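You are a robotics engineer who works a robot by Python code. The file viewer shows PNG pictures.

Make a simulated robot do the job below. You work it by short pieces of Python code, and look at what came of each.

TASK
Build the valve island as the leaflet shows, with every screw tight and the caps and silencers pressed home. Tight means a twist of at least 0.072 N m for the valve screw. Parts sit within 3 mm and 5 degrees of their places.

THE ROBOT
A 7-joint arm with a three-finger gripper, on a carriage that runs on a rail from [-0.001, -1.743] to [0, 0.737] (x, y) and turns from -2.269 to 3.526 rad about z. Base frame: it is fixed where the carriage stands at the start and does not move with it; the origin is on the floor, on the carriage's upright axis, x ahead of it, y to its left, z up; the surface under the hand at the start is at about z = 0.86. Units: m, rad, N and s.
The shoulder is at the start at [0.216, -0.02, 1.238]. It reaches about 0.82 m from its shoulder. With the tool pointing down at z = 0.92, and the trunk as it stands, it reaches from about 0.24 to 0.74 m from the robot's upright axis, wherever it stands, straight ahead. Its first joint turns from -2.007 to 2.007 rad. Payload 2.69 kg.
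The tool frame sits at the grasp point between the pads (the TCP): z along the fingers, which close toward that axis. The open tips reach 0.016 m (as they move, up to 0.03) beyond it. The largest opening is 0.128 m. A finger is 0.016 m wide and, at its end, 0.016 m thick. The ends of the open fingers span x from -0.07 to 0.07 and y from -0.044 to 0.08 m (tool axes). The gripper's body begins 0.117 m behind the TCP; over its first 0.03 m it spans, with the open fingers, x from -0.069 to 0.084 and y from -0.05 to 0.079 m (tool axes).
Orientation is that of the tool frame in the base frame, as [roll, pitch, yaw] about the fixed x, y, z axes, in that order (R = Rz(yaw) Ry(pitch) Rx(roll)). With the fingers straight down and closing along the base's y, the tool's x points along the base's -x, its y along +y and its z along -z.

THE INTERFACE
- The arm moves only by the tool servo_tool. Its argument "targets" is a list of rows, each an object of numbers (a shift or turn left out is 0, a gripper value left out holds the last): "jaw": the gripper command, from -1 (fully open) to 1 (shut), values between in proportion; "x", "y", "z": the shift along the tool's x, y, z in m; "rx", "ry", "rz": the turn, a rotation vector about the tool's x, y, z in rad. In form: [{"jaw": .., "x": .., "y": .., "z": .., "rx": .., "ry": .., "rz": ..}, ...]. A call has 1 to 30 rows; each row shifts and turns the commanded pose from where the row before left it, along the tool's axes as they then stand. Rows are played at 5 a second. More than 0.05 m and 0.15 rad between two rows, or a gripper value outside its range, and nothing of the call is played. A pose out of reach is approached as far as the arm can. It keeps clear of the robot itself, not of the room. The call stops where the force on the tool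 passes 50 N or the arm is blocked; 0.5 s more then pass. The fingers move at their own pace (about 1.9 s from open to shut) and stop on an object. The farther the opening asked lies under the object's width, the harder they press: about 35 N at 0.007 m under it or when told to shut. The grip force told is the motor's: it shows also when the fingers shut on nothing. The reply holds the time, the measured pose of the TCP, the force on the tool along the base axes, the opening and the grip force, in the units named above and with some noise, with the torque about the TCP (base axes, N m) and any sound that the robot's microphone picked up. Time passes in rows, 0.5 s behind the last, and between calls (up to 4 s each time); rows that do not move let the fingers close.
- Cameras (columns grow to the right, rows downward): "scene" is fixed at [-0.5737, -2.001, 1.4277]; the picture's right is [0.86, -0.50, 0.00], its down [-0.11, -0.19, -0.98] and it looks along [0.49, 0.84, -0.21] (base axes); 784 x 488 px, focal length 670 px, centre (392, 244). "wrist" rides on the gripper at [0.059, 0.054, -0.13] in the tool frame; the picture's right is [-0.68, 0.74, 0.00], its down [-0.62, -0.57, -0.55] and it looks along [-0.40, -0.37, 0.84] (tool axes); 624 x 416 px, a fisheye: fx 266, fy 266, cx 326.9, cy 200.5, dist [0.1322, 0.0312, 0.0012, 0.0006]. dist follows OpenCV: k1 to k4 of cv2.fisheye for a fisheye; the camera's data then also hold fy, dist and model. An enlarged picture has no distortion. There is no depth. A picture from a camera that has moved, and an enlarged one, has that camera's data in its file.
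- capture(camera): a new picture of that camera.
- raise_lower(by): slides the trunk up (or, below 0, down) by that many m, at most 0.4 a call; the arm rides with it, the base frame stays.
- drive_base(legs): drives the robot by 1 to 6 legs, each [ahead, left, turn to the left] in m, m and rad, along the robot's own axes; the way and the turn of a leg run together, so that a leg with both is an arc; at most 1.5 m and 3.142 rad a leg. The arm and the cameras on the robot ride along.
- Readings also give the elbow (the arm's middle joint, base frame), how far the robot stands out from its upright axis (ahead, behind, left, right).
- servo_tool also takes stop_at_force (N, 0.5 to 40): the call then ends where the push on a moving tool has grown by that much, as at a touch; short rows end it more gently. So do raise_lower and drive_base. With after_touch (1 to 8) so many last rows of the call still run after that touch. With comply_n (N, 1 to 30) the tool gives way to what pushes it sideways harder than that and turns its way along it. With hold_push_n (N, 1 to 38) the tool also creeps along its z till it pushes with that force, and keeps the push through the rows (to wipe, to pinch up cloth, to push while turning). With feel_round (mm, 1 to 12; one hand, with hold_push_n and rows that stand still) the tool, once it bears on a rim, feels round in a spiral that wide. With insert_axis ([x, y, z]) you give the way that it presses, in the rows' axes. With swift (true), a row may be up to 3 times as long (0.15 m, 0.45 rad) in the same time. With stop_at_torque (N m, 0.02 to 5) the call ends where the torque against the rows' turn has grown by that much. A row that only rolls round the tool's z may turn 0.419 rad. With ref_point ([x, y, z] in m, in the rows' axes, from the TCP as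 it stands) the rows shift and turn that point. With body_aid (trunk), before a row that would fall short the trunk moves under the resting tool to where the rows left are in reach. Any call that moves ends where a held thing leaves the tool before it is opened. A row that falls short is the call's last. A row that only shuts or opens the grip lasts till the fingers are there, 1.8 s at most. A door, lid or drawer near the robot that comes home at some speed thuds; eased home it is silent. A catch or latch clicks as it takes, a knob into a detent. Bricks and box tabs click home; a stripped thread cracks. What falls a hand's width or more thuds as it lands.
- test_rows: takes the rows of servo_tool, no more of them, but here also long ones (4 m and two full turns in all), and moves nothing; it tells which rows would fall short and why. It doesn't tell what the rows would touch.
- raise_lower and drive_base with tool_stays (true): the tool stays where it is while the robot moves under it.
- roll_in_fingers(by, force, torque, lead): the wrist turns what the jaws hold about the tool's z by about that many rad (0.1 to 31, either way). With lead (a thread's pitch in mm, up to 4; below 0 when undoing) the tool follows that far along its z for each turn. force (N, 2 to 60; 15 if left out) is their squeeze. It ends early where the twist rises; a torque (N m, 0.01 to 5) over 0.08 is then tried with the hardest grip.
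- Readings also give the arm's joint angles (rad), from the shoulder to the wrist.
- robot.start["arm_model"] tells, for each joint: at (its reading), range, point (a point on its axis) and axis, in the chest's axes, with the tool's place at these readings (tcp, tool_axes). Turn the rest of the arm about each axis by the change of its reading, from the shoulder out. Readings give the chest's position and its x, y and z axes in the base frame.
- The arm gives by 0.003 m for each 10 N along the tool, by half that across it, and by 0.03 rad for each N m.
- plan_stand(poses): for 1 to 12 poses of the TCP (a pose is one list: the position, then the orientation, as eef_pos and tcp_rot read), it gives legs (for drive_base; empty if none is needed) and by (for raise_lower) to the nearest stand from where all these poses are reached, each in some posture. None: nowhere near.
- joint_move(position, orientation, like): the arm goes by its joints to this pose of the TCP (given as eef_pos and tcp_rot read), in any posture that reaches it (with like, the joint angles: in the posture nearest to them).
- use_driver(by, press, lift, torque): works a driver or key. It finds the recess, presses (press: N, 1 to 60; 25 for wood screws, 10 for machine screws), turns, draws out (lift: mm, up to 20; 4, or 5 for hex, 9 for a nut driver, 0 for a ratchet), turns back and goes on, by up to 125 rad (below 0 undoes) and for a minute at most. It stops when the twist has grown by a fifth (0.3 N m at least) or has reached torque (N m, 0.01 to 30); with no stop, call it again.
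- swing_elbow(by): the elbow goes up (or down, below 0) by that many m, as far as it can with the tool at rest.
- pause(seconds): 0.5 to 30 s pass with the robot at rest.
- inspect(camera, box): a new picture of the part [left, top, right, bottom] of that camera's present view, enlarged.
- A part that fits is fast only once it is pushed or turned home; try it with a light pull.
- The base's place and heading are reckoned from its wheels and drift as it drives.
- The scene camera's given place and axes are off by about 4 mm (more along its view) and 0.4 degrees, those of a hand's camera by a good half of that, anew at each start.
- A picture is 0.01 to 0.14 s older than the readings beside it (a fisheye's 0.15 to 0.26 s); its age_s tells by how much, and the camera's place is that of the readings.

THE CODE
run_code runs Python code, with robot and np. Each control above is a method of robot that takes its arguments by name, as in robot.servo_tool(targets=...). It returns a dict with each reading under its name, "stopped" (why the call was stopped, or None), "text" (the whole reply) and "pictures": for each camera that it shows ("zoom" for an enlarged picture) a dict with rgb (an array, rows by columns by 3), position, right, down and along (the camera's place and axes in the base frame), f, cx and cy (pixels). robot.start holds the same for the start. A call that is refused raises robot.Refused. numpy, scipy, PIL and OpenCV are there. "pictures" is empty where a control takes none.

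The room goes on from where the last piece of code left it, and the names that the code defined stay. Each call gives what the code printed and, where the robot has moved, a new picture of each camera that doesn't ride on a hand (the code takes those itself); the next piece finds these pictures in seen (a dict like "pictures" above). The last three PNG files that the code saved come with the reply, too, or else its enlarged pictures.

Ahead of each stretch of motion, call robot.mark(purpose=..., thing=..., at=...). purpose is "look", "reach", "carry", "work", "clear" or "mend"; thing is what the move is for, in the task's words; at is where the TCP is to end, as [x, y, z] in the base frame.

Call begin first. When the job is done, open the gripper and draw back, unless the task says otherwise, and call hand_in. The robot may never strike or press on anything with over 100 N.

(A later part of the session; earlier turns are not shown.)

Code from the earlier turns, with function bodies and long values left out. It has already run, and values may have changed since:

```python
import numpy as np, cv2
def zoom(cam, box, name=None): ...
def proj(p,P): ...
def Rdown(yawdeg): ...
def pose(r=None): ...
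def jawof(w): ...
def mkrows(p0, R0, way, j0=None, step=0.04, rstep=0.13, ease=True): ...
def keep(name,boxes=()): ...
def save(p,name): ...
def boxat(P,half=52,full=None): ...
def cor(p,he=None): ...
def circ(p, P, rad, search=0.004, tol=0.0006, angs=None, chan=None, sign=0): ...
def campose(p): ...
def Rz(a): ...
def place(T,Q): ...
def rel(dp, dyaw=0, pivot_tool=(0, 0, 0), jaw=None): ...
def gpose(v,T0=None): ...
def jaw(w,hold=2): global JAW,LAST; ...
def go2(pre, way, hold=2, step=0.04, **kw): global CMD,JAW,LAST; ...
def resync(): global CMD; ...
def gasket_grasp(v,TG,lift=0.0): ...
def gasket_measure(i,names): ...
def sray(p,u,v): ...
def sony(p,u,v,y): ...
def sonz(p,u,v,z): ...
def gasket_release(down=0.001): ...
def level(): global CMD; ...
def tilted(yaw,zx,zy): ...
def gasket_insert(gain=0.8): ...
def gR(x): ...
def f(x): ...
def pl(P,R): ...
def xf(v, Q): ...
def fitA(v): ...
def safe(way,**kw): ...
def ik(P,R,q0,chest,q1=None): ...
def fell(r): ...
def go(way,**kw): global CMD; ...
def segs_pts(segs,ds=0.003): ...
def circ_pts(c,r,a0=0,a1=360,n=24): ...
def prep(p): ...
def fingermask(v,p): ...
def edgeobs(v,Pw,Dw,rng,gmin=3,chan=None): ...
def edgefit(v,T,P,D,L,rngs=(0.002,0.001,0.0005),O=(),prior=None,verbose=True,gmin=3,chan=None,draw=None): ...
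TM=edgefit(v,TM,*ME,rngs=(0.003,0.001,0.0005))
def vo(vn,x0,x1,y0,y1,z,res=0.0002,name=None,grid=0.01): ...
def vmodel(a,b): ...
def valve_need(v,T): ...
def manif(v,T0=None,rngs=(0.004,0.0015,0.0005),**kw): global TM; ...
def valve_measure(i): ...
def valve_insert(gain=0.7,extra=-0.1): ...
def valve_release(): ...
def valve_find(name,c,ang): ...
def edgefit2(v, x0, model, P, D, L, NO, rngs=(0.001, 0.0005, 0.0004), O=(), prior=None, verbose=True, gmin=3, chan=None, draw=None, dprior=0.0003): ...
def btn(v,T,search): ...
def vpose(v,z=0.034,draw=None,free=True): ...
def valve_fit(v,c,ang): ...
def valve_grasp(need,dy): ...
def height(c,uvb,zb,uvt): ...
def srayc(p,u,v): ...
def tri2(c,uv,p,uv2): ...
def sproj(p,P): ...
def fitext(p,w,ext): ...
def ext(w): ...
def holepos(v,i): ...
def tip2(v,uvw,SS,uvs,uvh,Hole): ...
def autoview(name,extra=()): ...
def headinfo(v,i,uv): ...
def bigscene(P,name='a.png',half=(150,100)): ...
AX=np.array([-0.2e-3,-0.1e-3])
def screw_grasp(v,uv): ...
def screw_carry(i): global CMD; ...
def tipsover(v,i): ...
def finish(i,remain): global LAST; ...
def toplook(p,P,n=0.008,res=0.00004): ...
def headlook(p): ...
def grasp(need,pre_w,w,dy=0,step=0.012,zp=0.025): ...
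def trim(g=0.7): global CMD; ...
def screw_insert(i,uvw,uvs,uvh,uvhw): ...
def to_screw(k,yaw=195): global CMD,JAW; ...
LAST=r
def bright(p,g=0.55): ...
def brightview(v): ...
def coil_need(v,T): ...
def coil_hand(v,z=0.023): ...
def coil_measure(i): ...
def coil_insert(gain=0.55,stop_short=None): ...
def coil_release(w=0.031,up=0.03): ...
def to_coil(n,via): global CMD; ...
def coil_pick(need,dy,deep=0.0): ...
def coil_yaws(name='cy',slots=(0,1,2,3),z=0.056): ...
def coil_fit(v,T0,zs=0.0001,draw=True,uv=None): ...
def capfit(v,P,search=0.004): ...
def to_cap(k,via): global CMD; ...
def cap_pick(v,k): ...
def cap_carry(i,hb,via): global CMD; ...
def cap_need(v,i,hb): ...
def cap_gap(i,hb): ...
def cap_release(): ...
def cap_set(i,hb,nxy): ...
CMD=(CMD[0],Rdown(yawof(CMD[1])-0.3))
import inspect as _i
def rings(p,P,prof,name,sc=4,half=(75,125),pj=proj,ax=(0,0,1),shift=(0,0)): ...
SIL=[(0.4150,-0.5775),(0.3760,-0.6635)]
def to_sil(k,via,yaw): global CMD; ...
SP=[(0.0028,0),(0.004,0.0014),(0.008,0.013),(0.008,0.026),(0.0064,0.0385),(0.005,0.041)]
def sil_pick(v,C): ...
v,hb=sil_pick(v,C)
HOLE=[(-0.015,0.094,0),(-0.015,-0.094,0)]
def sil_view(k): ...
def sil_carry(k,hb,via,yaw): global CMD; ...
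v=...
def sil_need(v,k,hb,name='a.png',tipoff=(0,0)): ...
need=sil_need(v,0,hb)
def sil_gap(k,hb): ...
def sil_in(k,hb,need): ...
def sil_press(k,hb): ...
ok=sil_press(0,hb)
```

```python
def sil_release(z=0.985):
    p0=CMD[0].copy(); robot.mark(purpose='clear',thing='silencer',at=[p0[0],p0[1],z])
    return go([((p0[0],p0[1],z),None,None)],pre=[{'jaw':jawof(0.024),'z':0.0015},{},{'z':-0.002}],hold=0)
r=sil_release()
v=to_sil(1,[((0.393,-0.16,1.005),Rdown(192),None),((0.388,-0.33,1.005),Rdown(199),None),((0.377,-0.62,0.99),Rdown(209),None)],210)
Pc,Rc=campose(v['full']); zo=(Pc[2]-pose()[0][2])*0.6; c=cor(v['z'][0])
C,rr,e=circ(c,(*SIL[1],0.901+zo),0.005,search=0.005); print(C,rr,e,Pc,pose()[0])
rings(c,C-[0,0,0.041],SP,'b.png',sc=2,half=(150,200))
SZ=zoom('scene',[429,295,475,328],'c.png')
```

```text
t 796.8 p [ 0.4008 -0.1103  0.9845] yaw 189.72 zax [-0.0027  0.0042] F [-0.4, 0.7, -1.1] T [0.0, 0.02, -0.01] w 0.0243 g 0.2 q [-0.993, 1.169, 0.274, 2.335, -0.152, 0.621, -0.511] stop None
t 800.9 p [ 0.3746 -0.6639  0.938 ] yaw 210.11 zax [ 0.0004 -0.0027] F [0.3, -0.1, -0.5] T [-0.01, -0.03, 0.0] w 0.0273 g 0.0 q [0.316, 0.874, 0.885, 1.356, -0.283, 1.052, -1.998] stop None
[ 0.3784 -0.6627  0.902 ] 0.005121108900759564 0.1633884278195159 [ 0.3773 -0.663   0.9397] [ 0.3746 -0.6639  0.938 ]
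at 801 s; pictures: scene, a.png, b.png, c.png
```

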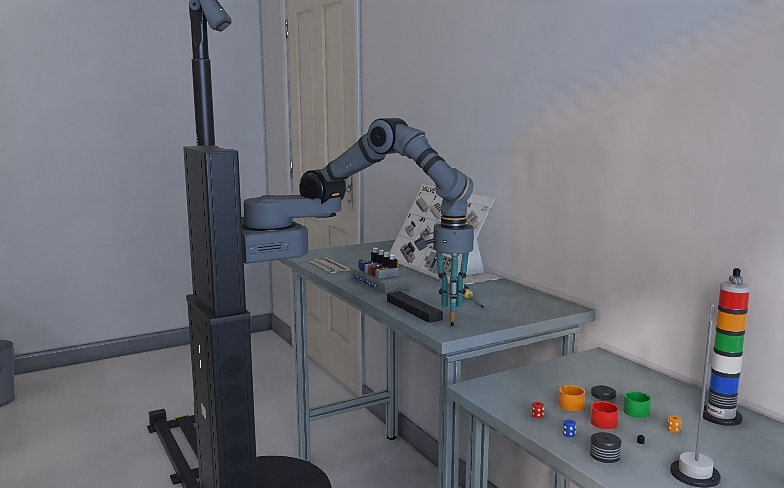

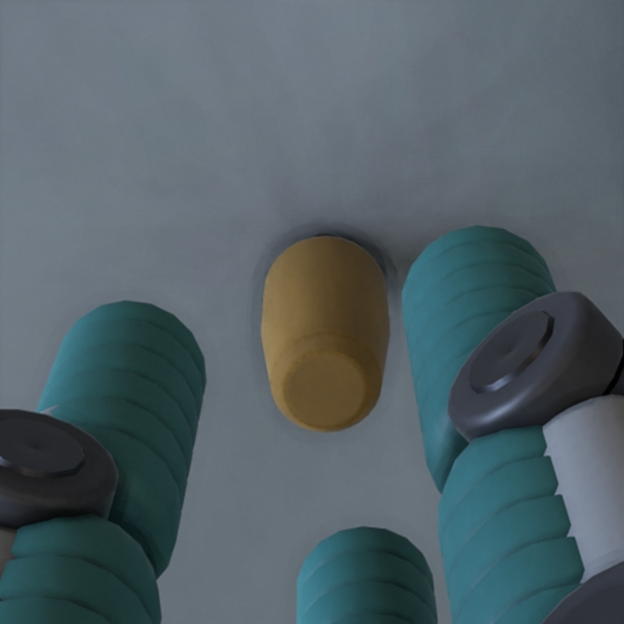

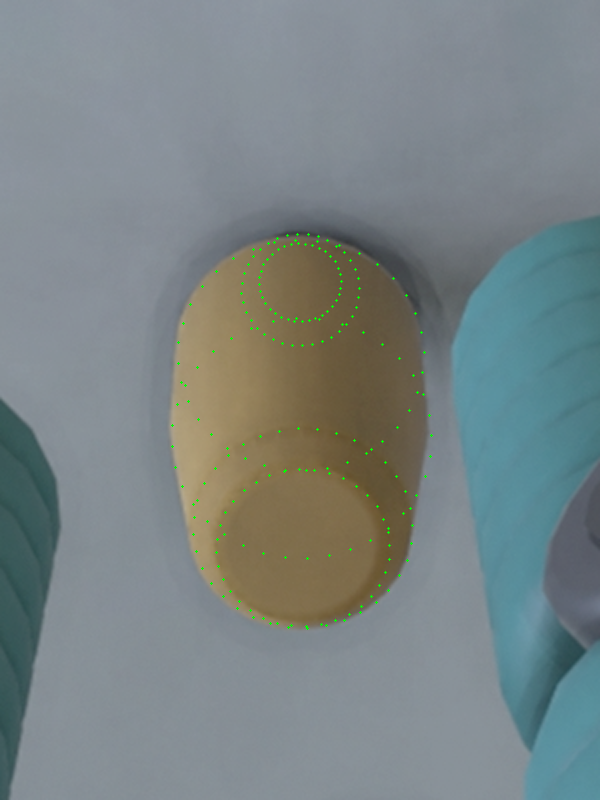

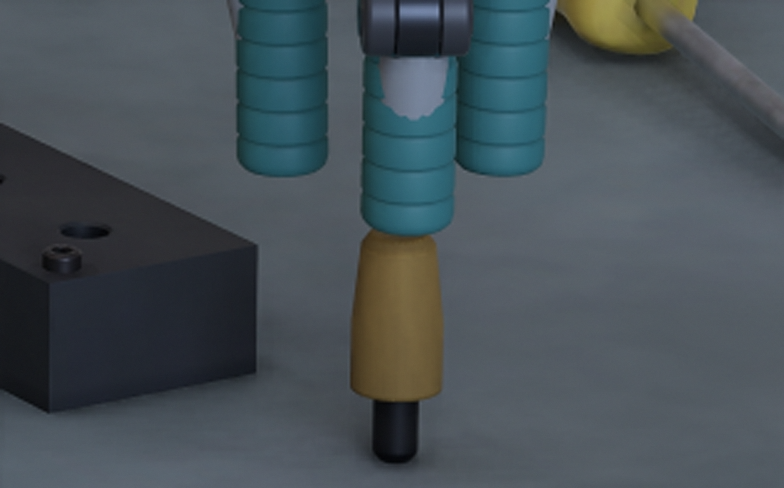

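```python
v,hb=sil_pick(v,C+[0,-0.00015,0]); SZ=zoom('scene',[429,295,475,328],'c.png')
```

```text
need [ 0.0009  0.0001 -0.0332]
t 803.5 p [ 0.3761 -0.6641  0.905 ] yaw 210.11 zax [ 0.0003 -0.0005] F [0.7, -0.1, 0.3] T [0.01, 0.0, 0.02] w 0.0152 g 31.2 q [0.267, 0.934, 0.981, 1.312, -0.264, 0.991, -1.99] stop None
top in tool [0.0003 0.0004 0.004 ] 0.004989322735607252 0.07345186312521755 hb 0.04500000000000004 0.04613965316026891
at 804 s; pictures: scene, b.png, c.png
```

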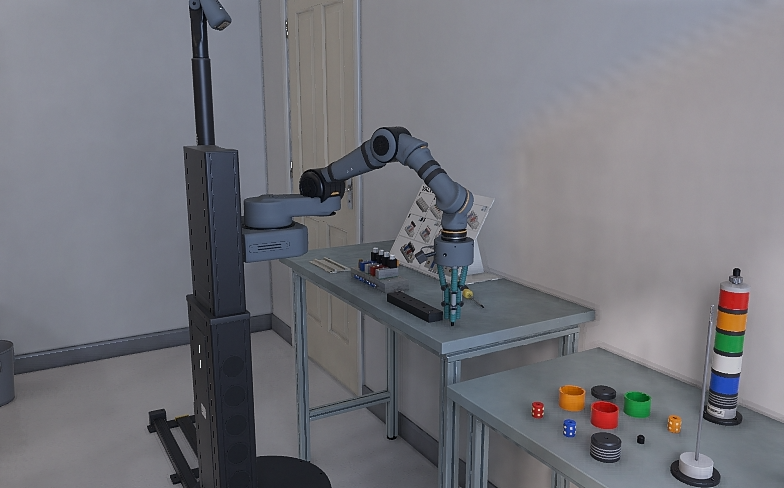

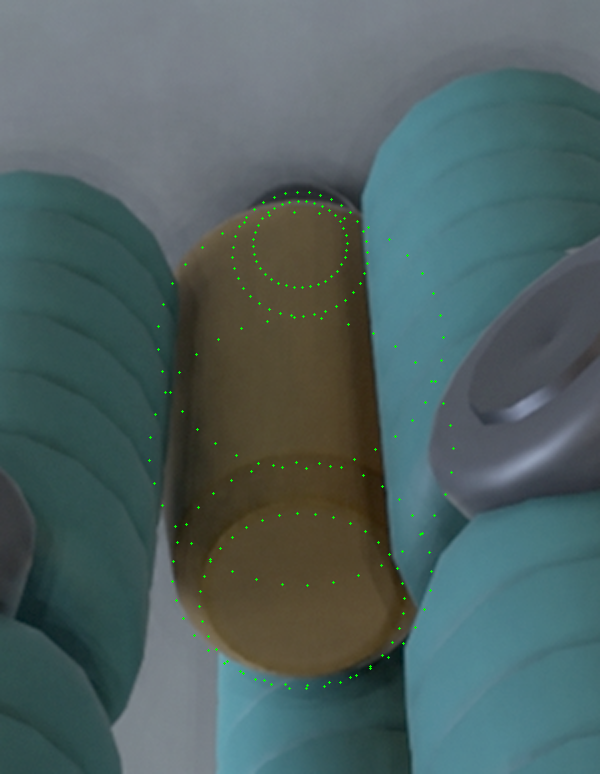

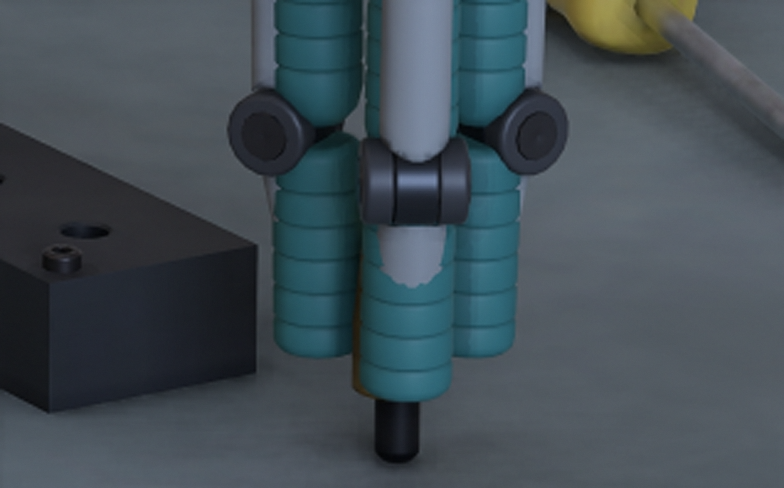

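```python
hb=0.0457
v=sil_carry(1,hb,[((0.380,-0.60,0.985),Rdown(214),None),((0.397,-0.35,0.995),Rdown(228),None)],230)
need=sil_need(v,1,hb); SS=zoom('scene',[368,258,414,288],'c.png')
```

```text
t 806.8 p [ 0.3999 -0.2971  0.9412] yaw 229.88 zax [ 0.004  -0.0008] F [-0.3, 0.3, -1.3] T [-0.02, 0.01, -0.01] w 0.0152 g 31.2 q [-0.555, 1.283, 0.45, 2.313, -0.103, 0.436, -1.714] stop None
  efit [ 0.4148 -0.2025  0.8902] yaw 0.10 {0: (76, 0.01), 1: (6, -0.04), 2: (25, -0.03), 3: (9, 0.01)} inl 0.91
tip [ 0.4009 -0.2961  0.8959] hole [ 0.4    -0.2965  0.8904] need [-0.0009 -0.0004 -0.0056]
at 807 s; pictures: scene, a.png, b.png, c.png
```

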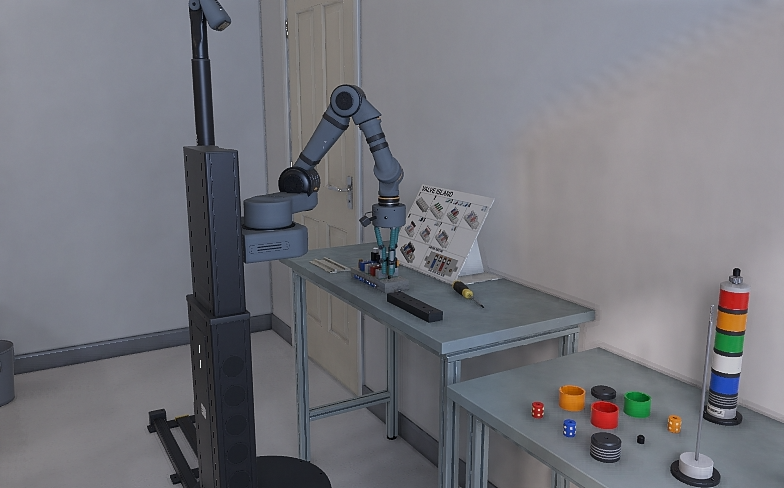

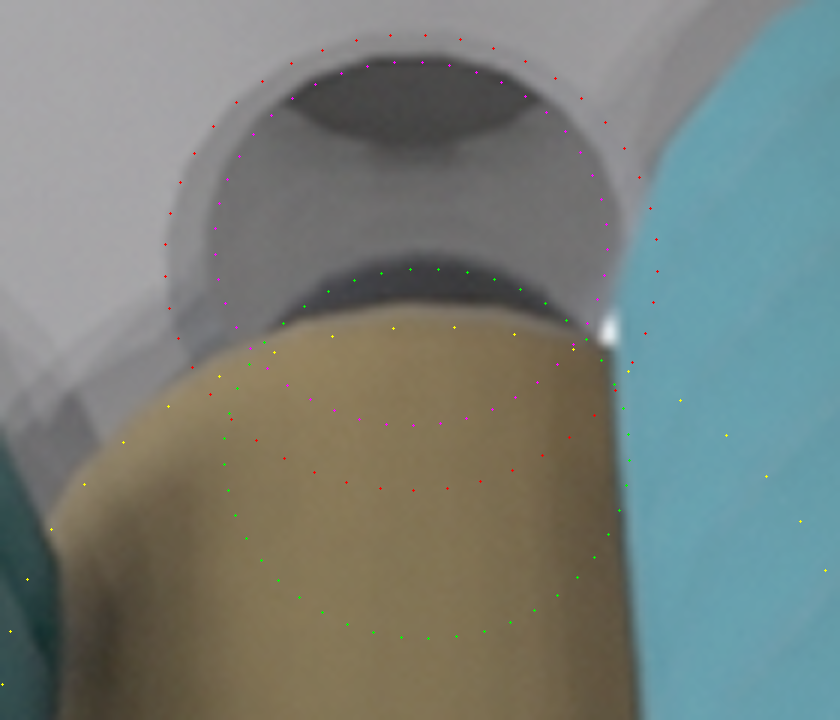

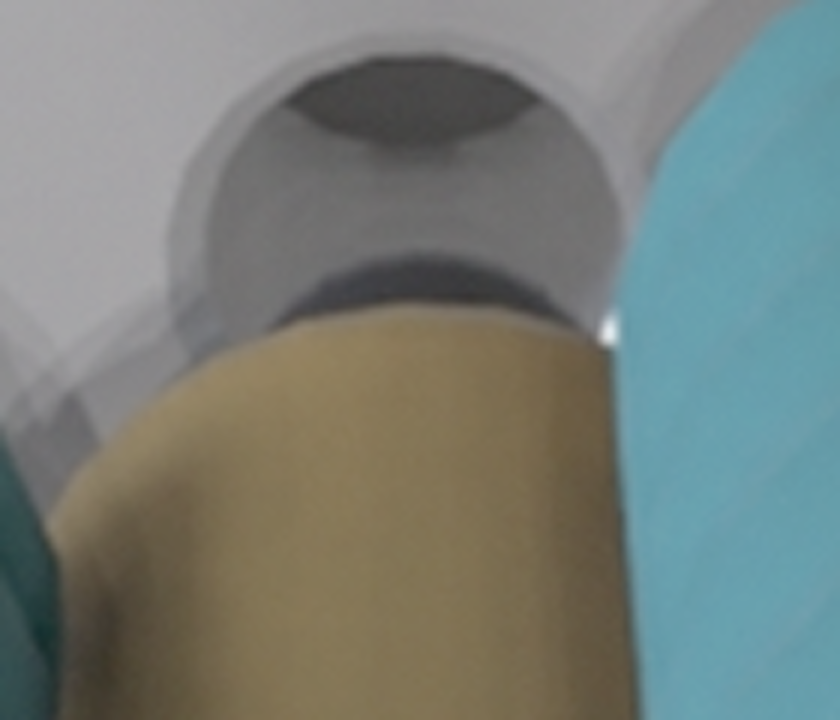

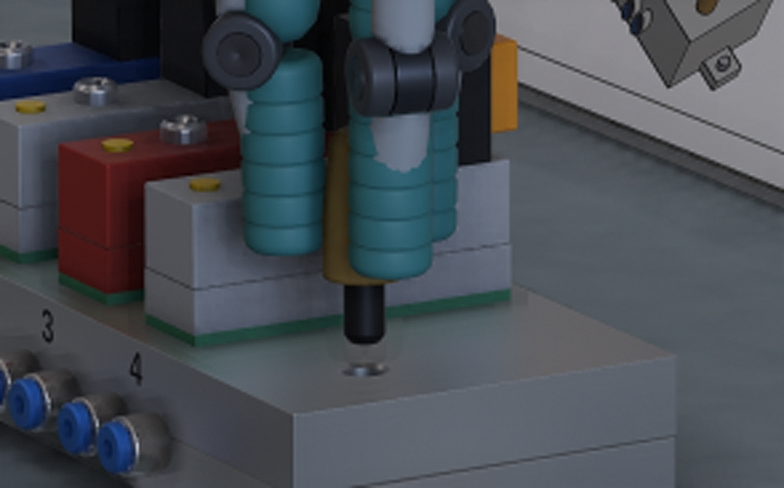

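```python
need[:2]=(-0.0005,-0.0004)
gap=sil_in(1,hb,need)
if gap<0.003: ok=sil_press(1,hb); print(ok)
SS=zoom('scene',[368,258,414,288],'c.png')
```

```text
t 810.5 p [ 0.4004 -0.2968  0.9231] yaw 229.82 zax [0.0002 0.0011] F [-0.2, 0.0, 0.6] T [0.0, -0.01, -0.05] w 0.0152 g 31.5 q [-0.564, 1.293, 0.515, 2.316, -0.082, 0.358, -1.698] stop stopped in row 16: the force on the tool changed by as much as was asked; the commanded pose now lies on the row's line, as far along as the tool got
None 8, 1.144, 1.756]
chest position: [0.0009, -0.1982, 1.1812]
chest axes: [[1.0, 0.0, 0.0], [0.0, 1.0, 0.0], [0.0, 0.0, 1.0]]
heard: snap
stops so far: 1
stopped in row 16: the force on the tool changed by as much as was asked; the commanded pose now lies on the row's line, as far along as the tool got
  efit [ 0.4142 -0.2045  0.8893] yaw 0.05 {0: (76, -0.0), 1: (11, 0.02), 2: (25, 0.0), 3: (6, 0.0)} inl 0.81
body over manifold (if no slip) 0.4 mm hole-tip [-0.0003 -0.0001  0.0126]
t 812.2 p [ 0.4004 -0.2968  0.9231] yaw 229.82 zax [0.0024 0.0019] F [0.3, 1.0, 0.2] T [-0.01, -0.02, -0.06] w 0.0152 g 31.7 q [-0.562, 1.292, 0.515, 2.318, -0.079, 0.356, -1.698] stop stopped in row 6: the force on the tool changed by as much as was asked; the commanded pose now lies on the row's line, as far along as the tool got
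heard None
t 813.1 p [ 0.4004 -0.2969  0.9231] yaw 229.82 zax [0.0024 0.0019] F [3.5, 2.3, -5.7] T [0.01, -0.1, -0.04] w 0.0152 g 31.8 q [-0.56, 1.295, 0.511, 2.321, -0.073, 0.353, -1.707] stop None
pull [3.16, 1.42, -5.65] heard None
  efit [ 0.4149 -0.2037  0.8894] yaw 0.04 {0: (76, -0.0), 1: (11, -0.08), 2: (22, -0.03), 3: (6, 0.01)} inl 0.88
body over manifold (if no slip) 0.5 mm hole-tip [-0.0003 -0.0001  0.0125]
True
at 813 s; pictures: scene, a.png, c.png
```

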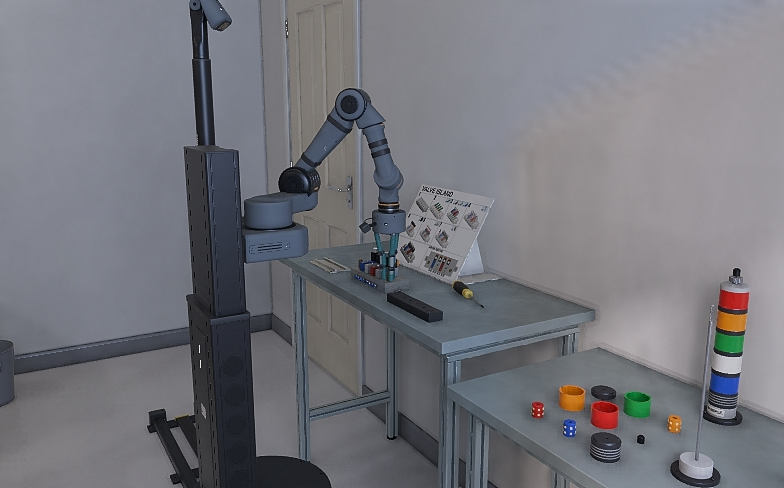

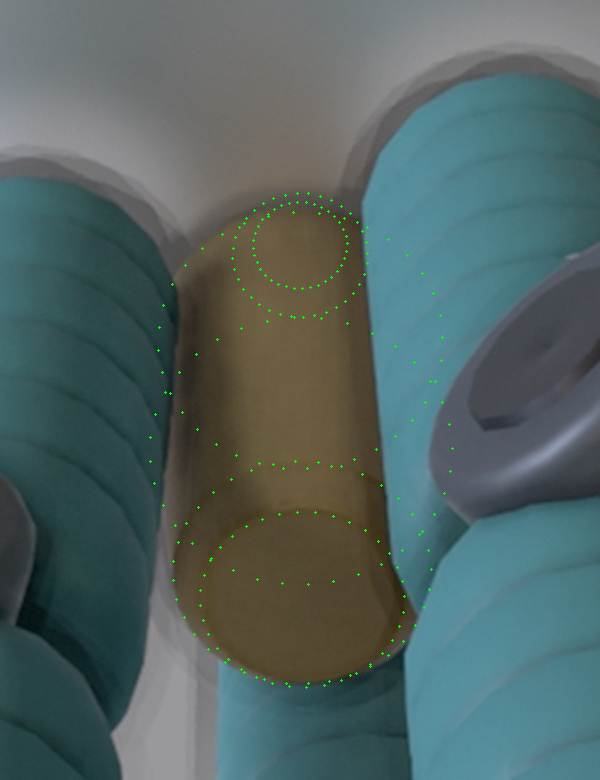

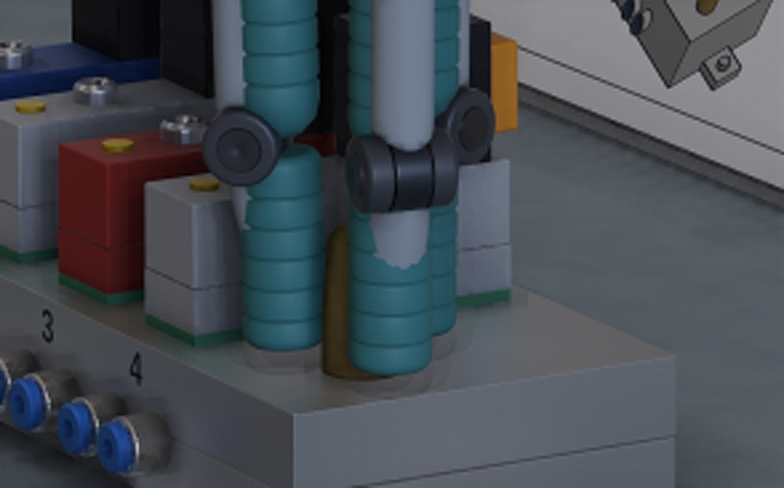

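```python
p0=CMD[0].copy(); robot.mark(purpose='clear',thing='silencer',at=[0.40,-0.31,1.08])
way=[((p0[0],p0[1],0.995),None,None),((0.40,-0.31,1.08),None,-1.0)]
t=robot.test_rows(targets=mkrows(*CMD,way,step=0.05,rstep=0.15,ease=False)); print(t['text'][:80]); assert t['text'].startswith('every')
r=go(way,step=0.025,pre=[{'jaw':jawof(0.024),'z':0.0015},{},{'z':-0.002}],hold=4); print(r.get('heard'))
SS=zoom('scene',[345,240,410,295],'a.png')
v=keep('end',[boxat((0.42,-0.2045,0.92),75)]); save(v['full'],'b.png'); save(bright(v['z'][0],0.8),'c.png')
```

```text
every row is in reach
t 816.4 p [ 0.3989 -0.309   1.0798] yaw 229.88 zax [-0.0013  0.0024] F [0.2, -0.6, -0.1] T [0.02, 0.0, 0.0] w 0.1276 g 0.1 q [-0.414, 1.14, 0.063, 2.128, -0.302, 1.115, -1.899] stop None
None
at 816 s; pictures: scene, a.png, b.png, c.png
```

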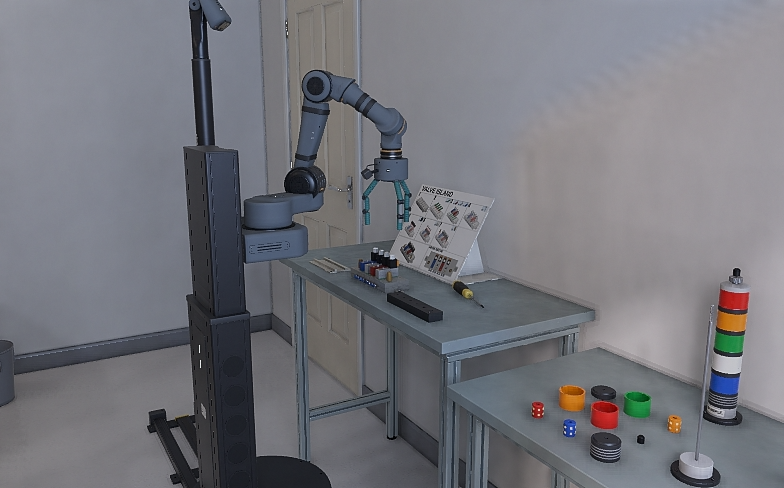

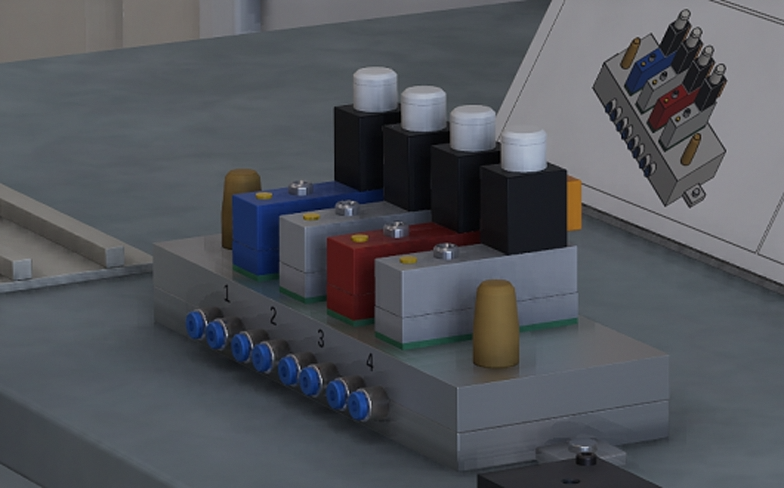

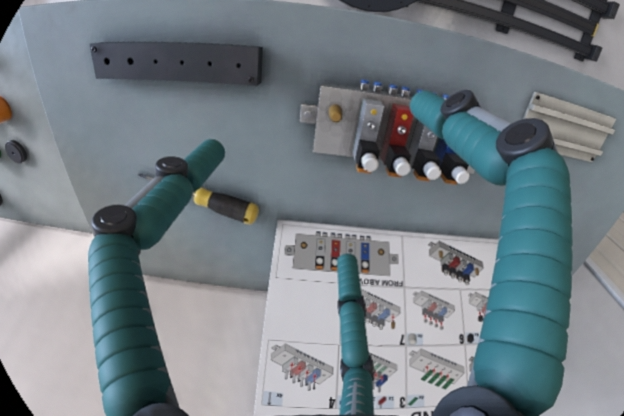

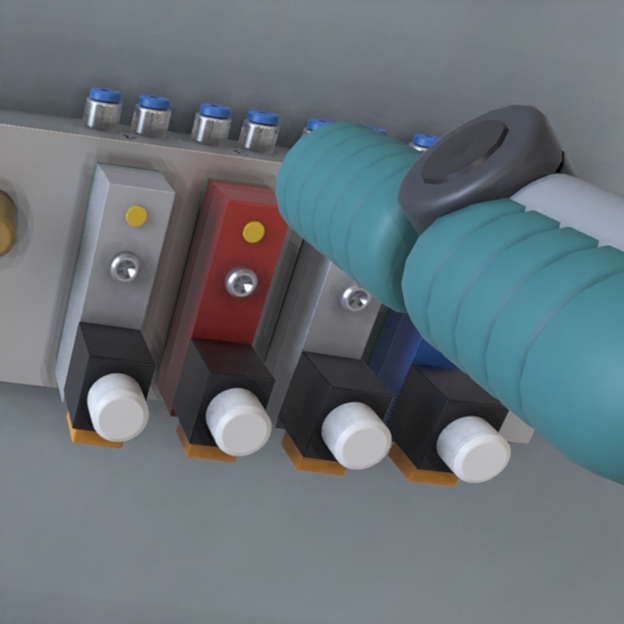

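```python
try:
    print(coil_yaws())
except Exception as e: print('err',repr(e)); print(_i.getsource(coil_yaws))
L=zoom('scene',[385,180,500,288],'b.png')
z=robot.inspect(camera='wrist',box=[270,215,410,290])['pictures']['zoom']; save(np.ascontiguousarray(z['rgb'][::-1,::-1]),'c.png')
S=zoom('scene',[356,243,402,275],'d.png')
```

```text
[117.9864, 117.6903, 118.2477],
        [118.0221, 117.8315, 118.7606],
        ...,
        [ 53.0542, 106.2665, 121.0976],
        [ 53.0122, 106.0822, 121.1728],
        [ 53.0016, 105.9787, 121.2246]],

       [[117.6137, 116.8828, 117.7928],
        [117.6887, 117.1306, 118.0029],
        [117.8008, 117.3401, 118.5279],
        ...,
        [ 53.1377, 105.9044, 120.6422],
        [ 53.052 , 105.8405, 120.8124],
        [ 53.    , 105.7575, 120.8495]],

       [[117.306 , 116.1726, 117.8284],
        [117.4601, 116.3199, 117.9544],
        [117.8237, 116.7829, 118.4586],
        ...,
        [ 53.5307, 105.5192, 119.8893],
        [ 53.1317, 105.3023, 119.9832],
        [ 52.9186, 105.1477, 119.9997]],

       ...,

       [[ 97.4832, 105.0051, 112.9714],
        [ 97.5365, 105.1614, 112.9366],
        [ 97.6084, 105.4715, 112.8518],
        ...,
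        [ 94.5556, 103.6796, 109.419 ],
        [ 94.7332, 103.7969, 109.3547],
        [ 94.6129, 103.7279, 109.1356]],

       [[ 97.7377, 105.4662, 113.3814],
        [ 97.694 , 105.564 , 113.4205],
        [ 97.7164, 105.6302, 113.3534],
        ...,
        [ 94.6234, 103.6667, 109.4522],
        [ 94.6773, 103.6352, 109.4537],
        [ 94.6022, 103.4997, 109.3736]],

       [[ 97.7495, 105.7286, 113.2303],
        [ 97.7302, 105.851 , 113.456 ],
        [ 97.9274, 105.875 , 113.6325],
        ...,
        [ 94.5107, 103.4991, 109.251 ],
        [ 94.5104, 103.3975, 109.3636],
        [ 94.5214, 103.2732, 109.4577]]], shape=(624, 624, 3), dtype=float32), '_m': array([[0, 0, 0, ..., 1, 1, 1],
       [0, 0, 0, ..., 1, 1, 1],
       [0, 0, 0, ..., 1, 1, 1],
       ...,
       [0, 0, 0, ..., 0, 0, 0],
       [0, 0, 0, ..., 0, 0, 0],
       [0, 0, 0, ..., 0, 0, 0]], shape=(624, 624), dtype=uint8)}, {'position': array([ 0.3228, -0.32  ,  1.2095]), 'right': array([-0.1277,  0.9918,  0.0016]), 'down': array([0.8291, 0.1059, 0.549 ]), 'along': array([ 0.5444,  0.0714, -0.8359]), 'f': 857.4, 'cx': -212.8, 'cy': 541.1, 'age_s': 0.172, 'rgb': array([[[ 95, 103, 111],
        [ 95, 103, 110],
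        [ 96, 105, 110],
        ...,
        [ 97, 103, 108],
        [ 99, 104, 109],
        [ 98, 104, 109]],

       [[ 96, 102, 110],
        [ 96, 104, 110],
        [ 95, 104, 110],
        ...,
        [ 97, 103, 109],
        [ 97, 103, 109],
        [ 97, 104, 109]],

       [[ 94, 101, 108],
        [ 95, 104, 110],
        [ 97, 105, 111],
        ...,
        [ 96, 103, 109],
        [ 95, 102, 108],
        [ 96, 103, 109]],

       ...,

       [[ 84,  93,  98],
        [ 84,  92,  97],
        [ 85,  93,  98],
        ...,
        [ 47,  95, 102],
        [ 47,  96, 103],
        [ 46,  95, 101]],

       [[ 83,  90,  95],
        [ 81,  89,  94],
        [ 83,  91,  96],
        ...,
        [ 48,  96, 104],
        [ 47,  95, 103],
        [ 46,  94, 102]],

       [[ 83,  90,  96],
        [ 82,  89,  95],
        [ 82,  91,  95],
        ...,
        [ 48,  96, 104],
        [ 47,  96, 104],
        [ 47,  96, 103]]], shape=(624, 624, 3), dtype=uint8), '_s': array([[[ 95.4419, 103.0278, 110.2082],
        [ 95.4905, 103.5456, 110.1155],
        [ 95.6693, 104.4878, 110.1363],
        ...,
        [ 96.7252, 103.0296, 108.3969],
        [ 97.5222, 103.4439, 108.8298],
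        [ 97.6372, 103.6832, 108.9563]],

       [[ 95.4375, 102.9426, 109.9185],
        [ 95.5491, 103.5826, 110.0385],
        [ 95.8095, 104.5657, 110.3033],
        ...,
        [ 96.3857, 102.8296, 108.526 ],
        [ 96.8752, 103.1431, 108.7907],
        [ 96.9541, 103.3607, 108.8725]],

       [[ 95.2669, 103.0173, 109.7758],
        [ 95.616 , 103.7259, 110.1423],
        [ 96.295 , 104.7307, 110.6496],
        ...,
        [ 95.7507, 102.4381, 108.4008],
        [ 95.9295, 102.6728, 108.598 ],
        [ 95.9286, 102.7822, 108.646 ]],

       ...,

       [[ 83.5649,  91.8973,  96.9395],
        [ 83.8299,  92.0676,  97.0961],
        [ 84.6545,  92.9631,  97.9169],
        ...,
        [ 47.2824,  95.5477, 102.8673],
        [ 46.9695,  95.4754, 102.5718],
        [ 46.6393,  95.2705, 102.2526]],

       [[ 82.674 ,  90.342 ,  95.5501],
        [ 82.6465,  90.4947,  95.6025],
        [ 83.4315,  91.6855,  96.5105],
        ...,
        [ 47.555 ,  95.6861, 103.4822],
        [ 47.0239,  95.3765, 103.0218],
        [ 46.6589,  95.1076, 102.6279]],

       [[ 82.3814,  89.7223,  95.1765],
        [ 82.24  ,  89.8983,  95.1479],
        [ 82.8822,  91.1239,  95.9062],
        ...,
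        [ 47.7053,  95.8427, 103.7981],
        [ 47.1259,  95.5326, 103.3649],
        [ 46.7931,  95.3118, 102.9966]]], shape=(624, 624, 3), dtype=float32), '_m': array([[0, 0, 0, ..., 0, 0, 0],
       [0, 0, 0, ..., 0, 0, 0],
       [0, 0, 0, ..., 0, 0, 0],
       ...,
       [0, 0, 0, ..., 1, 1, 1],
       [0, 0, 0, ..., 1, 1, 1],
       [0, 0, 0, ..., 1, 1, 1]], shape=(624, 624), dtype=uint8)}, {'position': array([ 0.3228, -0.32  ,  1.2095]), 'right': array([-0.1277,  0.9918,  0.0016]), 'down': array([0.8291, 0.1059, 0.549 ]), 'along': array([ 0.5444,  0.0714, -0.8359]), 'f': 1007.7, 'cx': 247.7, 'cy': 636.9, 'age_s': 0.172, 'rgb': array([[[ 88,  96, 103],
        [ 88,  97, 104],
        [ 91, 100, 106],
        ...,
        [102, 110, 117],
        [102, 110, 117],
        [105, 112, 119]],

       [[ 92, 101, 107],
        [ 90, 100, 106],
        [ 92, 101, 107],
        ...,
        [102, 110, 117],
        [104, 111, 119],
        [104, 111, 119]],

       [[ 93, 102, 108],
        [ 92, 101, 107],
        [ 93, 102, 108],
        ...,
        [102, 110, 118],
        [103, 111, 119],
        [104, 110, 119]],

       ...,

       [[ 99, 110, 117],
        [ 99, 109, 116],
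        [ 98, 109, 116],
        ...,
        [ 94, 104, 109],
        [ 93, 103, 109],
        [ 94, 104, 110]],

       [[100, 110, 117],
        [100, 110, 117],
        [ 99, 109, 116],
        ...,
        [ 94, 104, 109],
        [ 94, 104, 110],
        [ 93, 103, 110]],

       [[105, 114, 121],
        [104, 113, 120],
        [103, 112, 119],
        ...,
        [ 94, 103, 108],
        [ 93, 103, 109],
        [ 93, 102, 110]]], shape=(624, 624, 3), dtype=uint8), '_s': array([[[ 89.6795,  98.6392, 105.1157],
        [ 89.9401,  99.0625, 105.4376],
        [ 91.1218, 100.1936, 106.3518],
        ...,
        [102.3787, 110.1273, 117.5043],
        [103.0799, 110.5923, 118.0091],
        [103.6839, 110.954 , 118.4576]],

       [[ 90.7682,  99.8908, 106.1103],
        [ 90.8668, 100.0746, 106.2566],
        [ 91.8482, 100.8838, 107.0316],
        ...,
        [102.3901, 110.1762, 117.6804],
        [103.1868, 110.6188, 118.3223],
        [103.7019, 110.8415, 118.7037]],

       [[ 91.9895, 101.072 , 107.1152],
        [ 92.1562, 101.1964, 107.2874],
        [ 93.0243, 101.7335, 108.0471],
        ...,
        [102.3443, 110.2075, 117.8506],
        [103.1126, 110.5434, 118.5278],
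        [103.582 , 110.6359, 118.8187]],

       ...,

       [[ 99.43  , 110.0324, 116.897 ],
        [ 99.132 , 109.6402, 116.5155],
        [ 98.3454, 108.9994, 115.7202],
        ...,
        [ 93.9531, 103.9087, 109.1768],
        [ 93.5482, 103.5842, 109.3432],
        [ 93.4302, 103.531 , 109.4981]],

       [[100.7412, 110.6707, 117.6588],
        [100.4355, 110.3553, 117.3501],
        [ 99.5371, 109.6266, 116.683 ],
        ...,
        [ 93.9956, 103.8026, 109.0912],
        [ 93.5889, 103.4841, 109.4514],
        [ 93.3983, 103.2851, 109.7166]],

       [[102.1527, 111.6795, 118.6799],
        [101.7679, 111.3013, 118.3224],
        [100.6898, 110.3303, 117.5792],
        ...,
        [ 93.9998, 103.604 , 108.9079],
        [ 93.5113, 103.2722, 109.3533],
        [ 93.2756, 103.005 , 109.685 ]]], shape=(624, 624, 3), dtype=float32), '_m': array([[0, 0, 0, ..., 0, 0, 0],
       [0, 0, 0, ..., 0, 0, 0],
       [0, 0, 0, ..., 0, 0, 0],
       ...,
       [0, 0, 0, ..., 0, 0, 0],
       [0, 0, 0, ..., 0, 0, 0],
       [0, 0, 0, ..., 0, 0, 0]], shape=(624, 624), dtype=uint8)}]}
at 816 s; pictures: b.png, c.png, d.png
```

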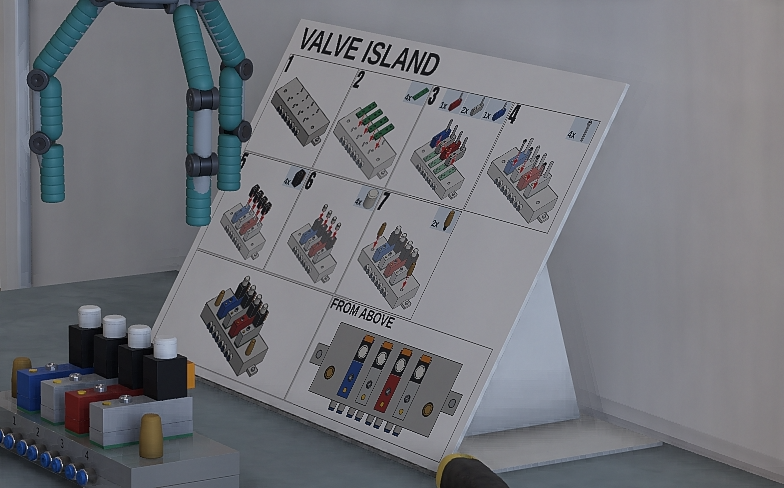

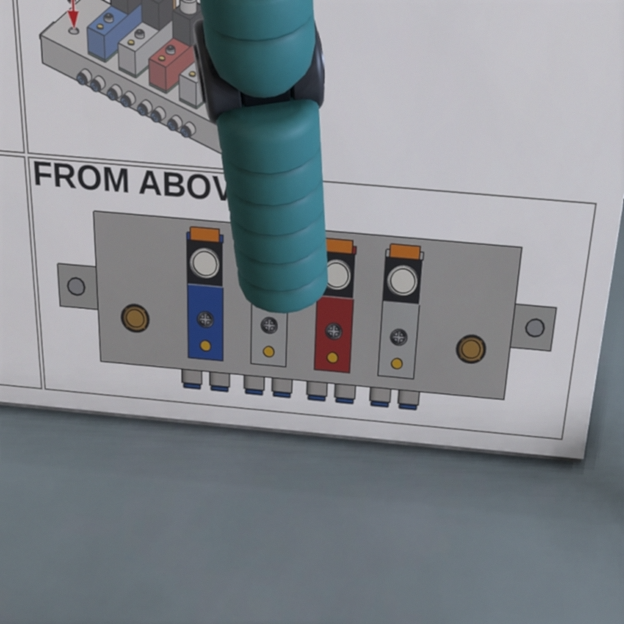

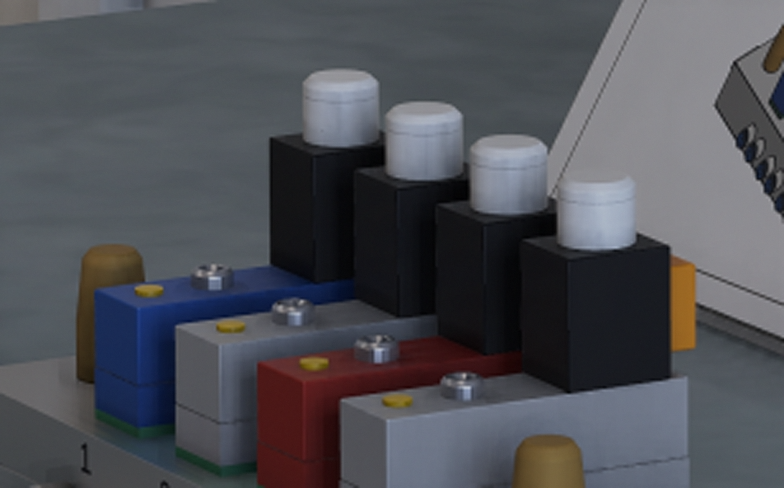

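```python
_=coil_yaws()
print(LAST['gripper_width'],pose()[0])
```

```text
efit [ 0.4158 -0.205   0.89  ] yaw 0.03 {0: (47, -0.01), 1: (43, 0.0), 2: (1, 0.04), 3: (28, 0.0)} inl 0.76
coil 1 [-1.2597  0.3301  0.065 ] yaw 1.9
coil 2 [-0.625   0.098   0.0628] yaw 0.4
coil 3 [-0.8699 -0.1536  0.0361] yaw 0.6
coil 4 [-1.2935 -0.1607  0.0769] yaw -0.4
0.1276 [ 0.3989 -0.309   1.0798]
at 816 s; pictures: 1206_zoom.png, 1207_zoom.png, 1208_zoom.png
```

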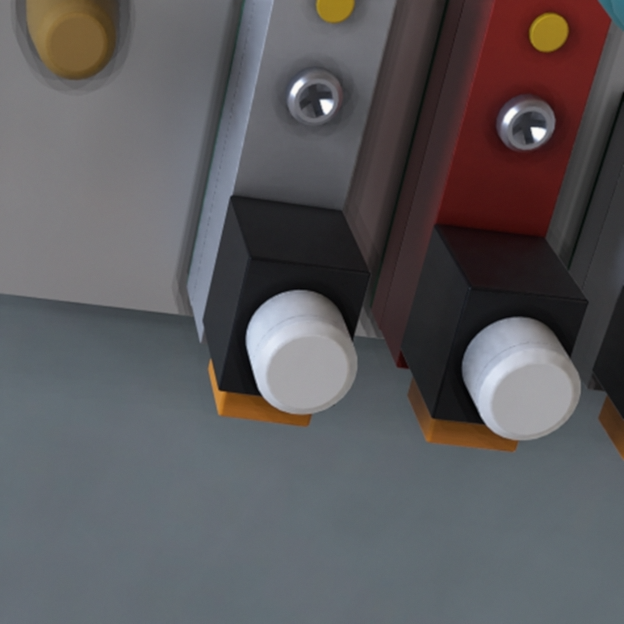

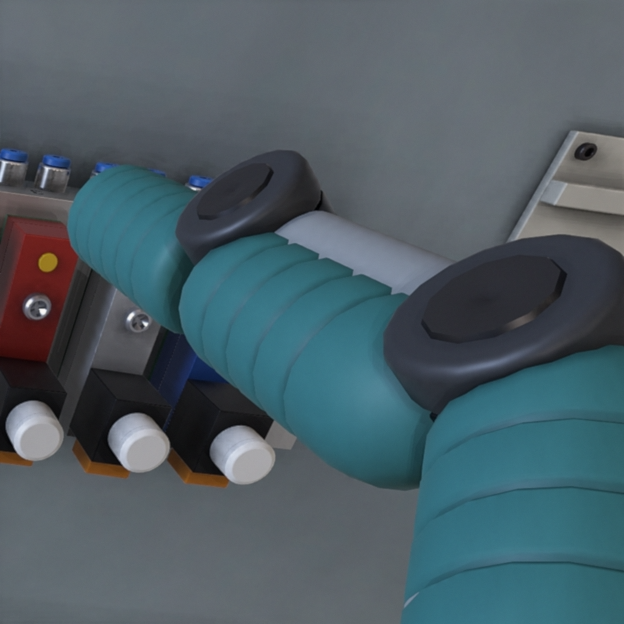

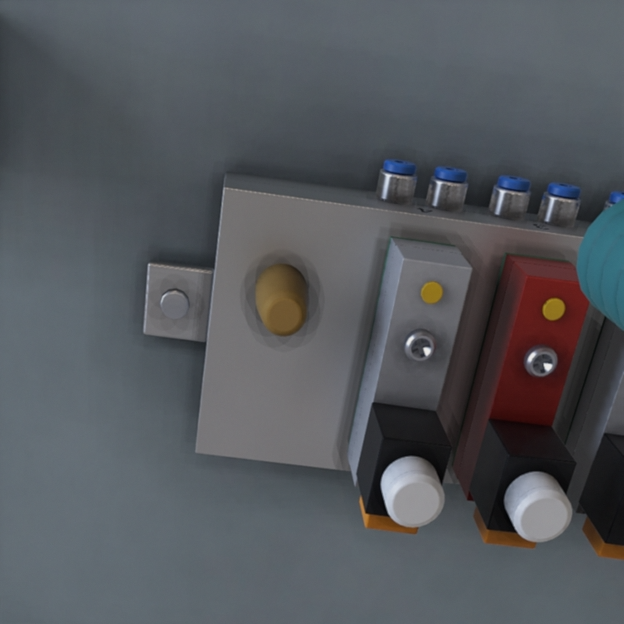

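Request:
hand_in()

```text
Handed in.
```

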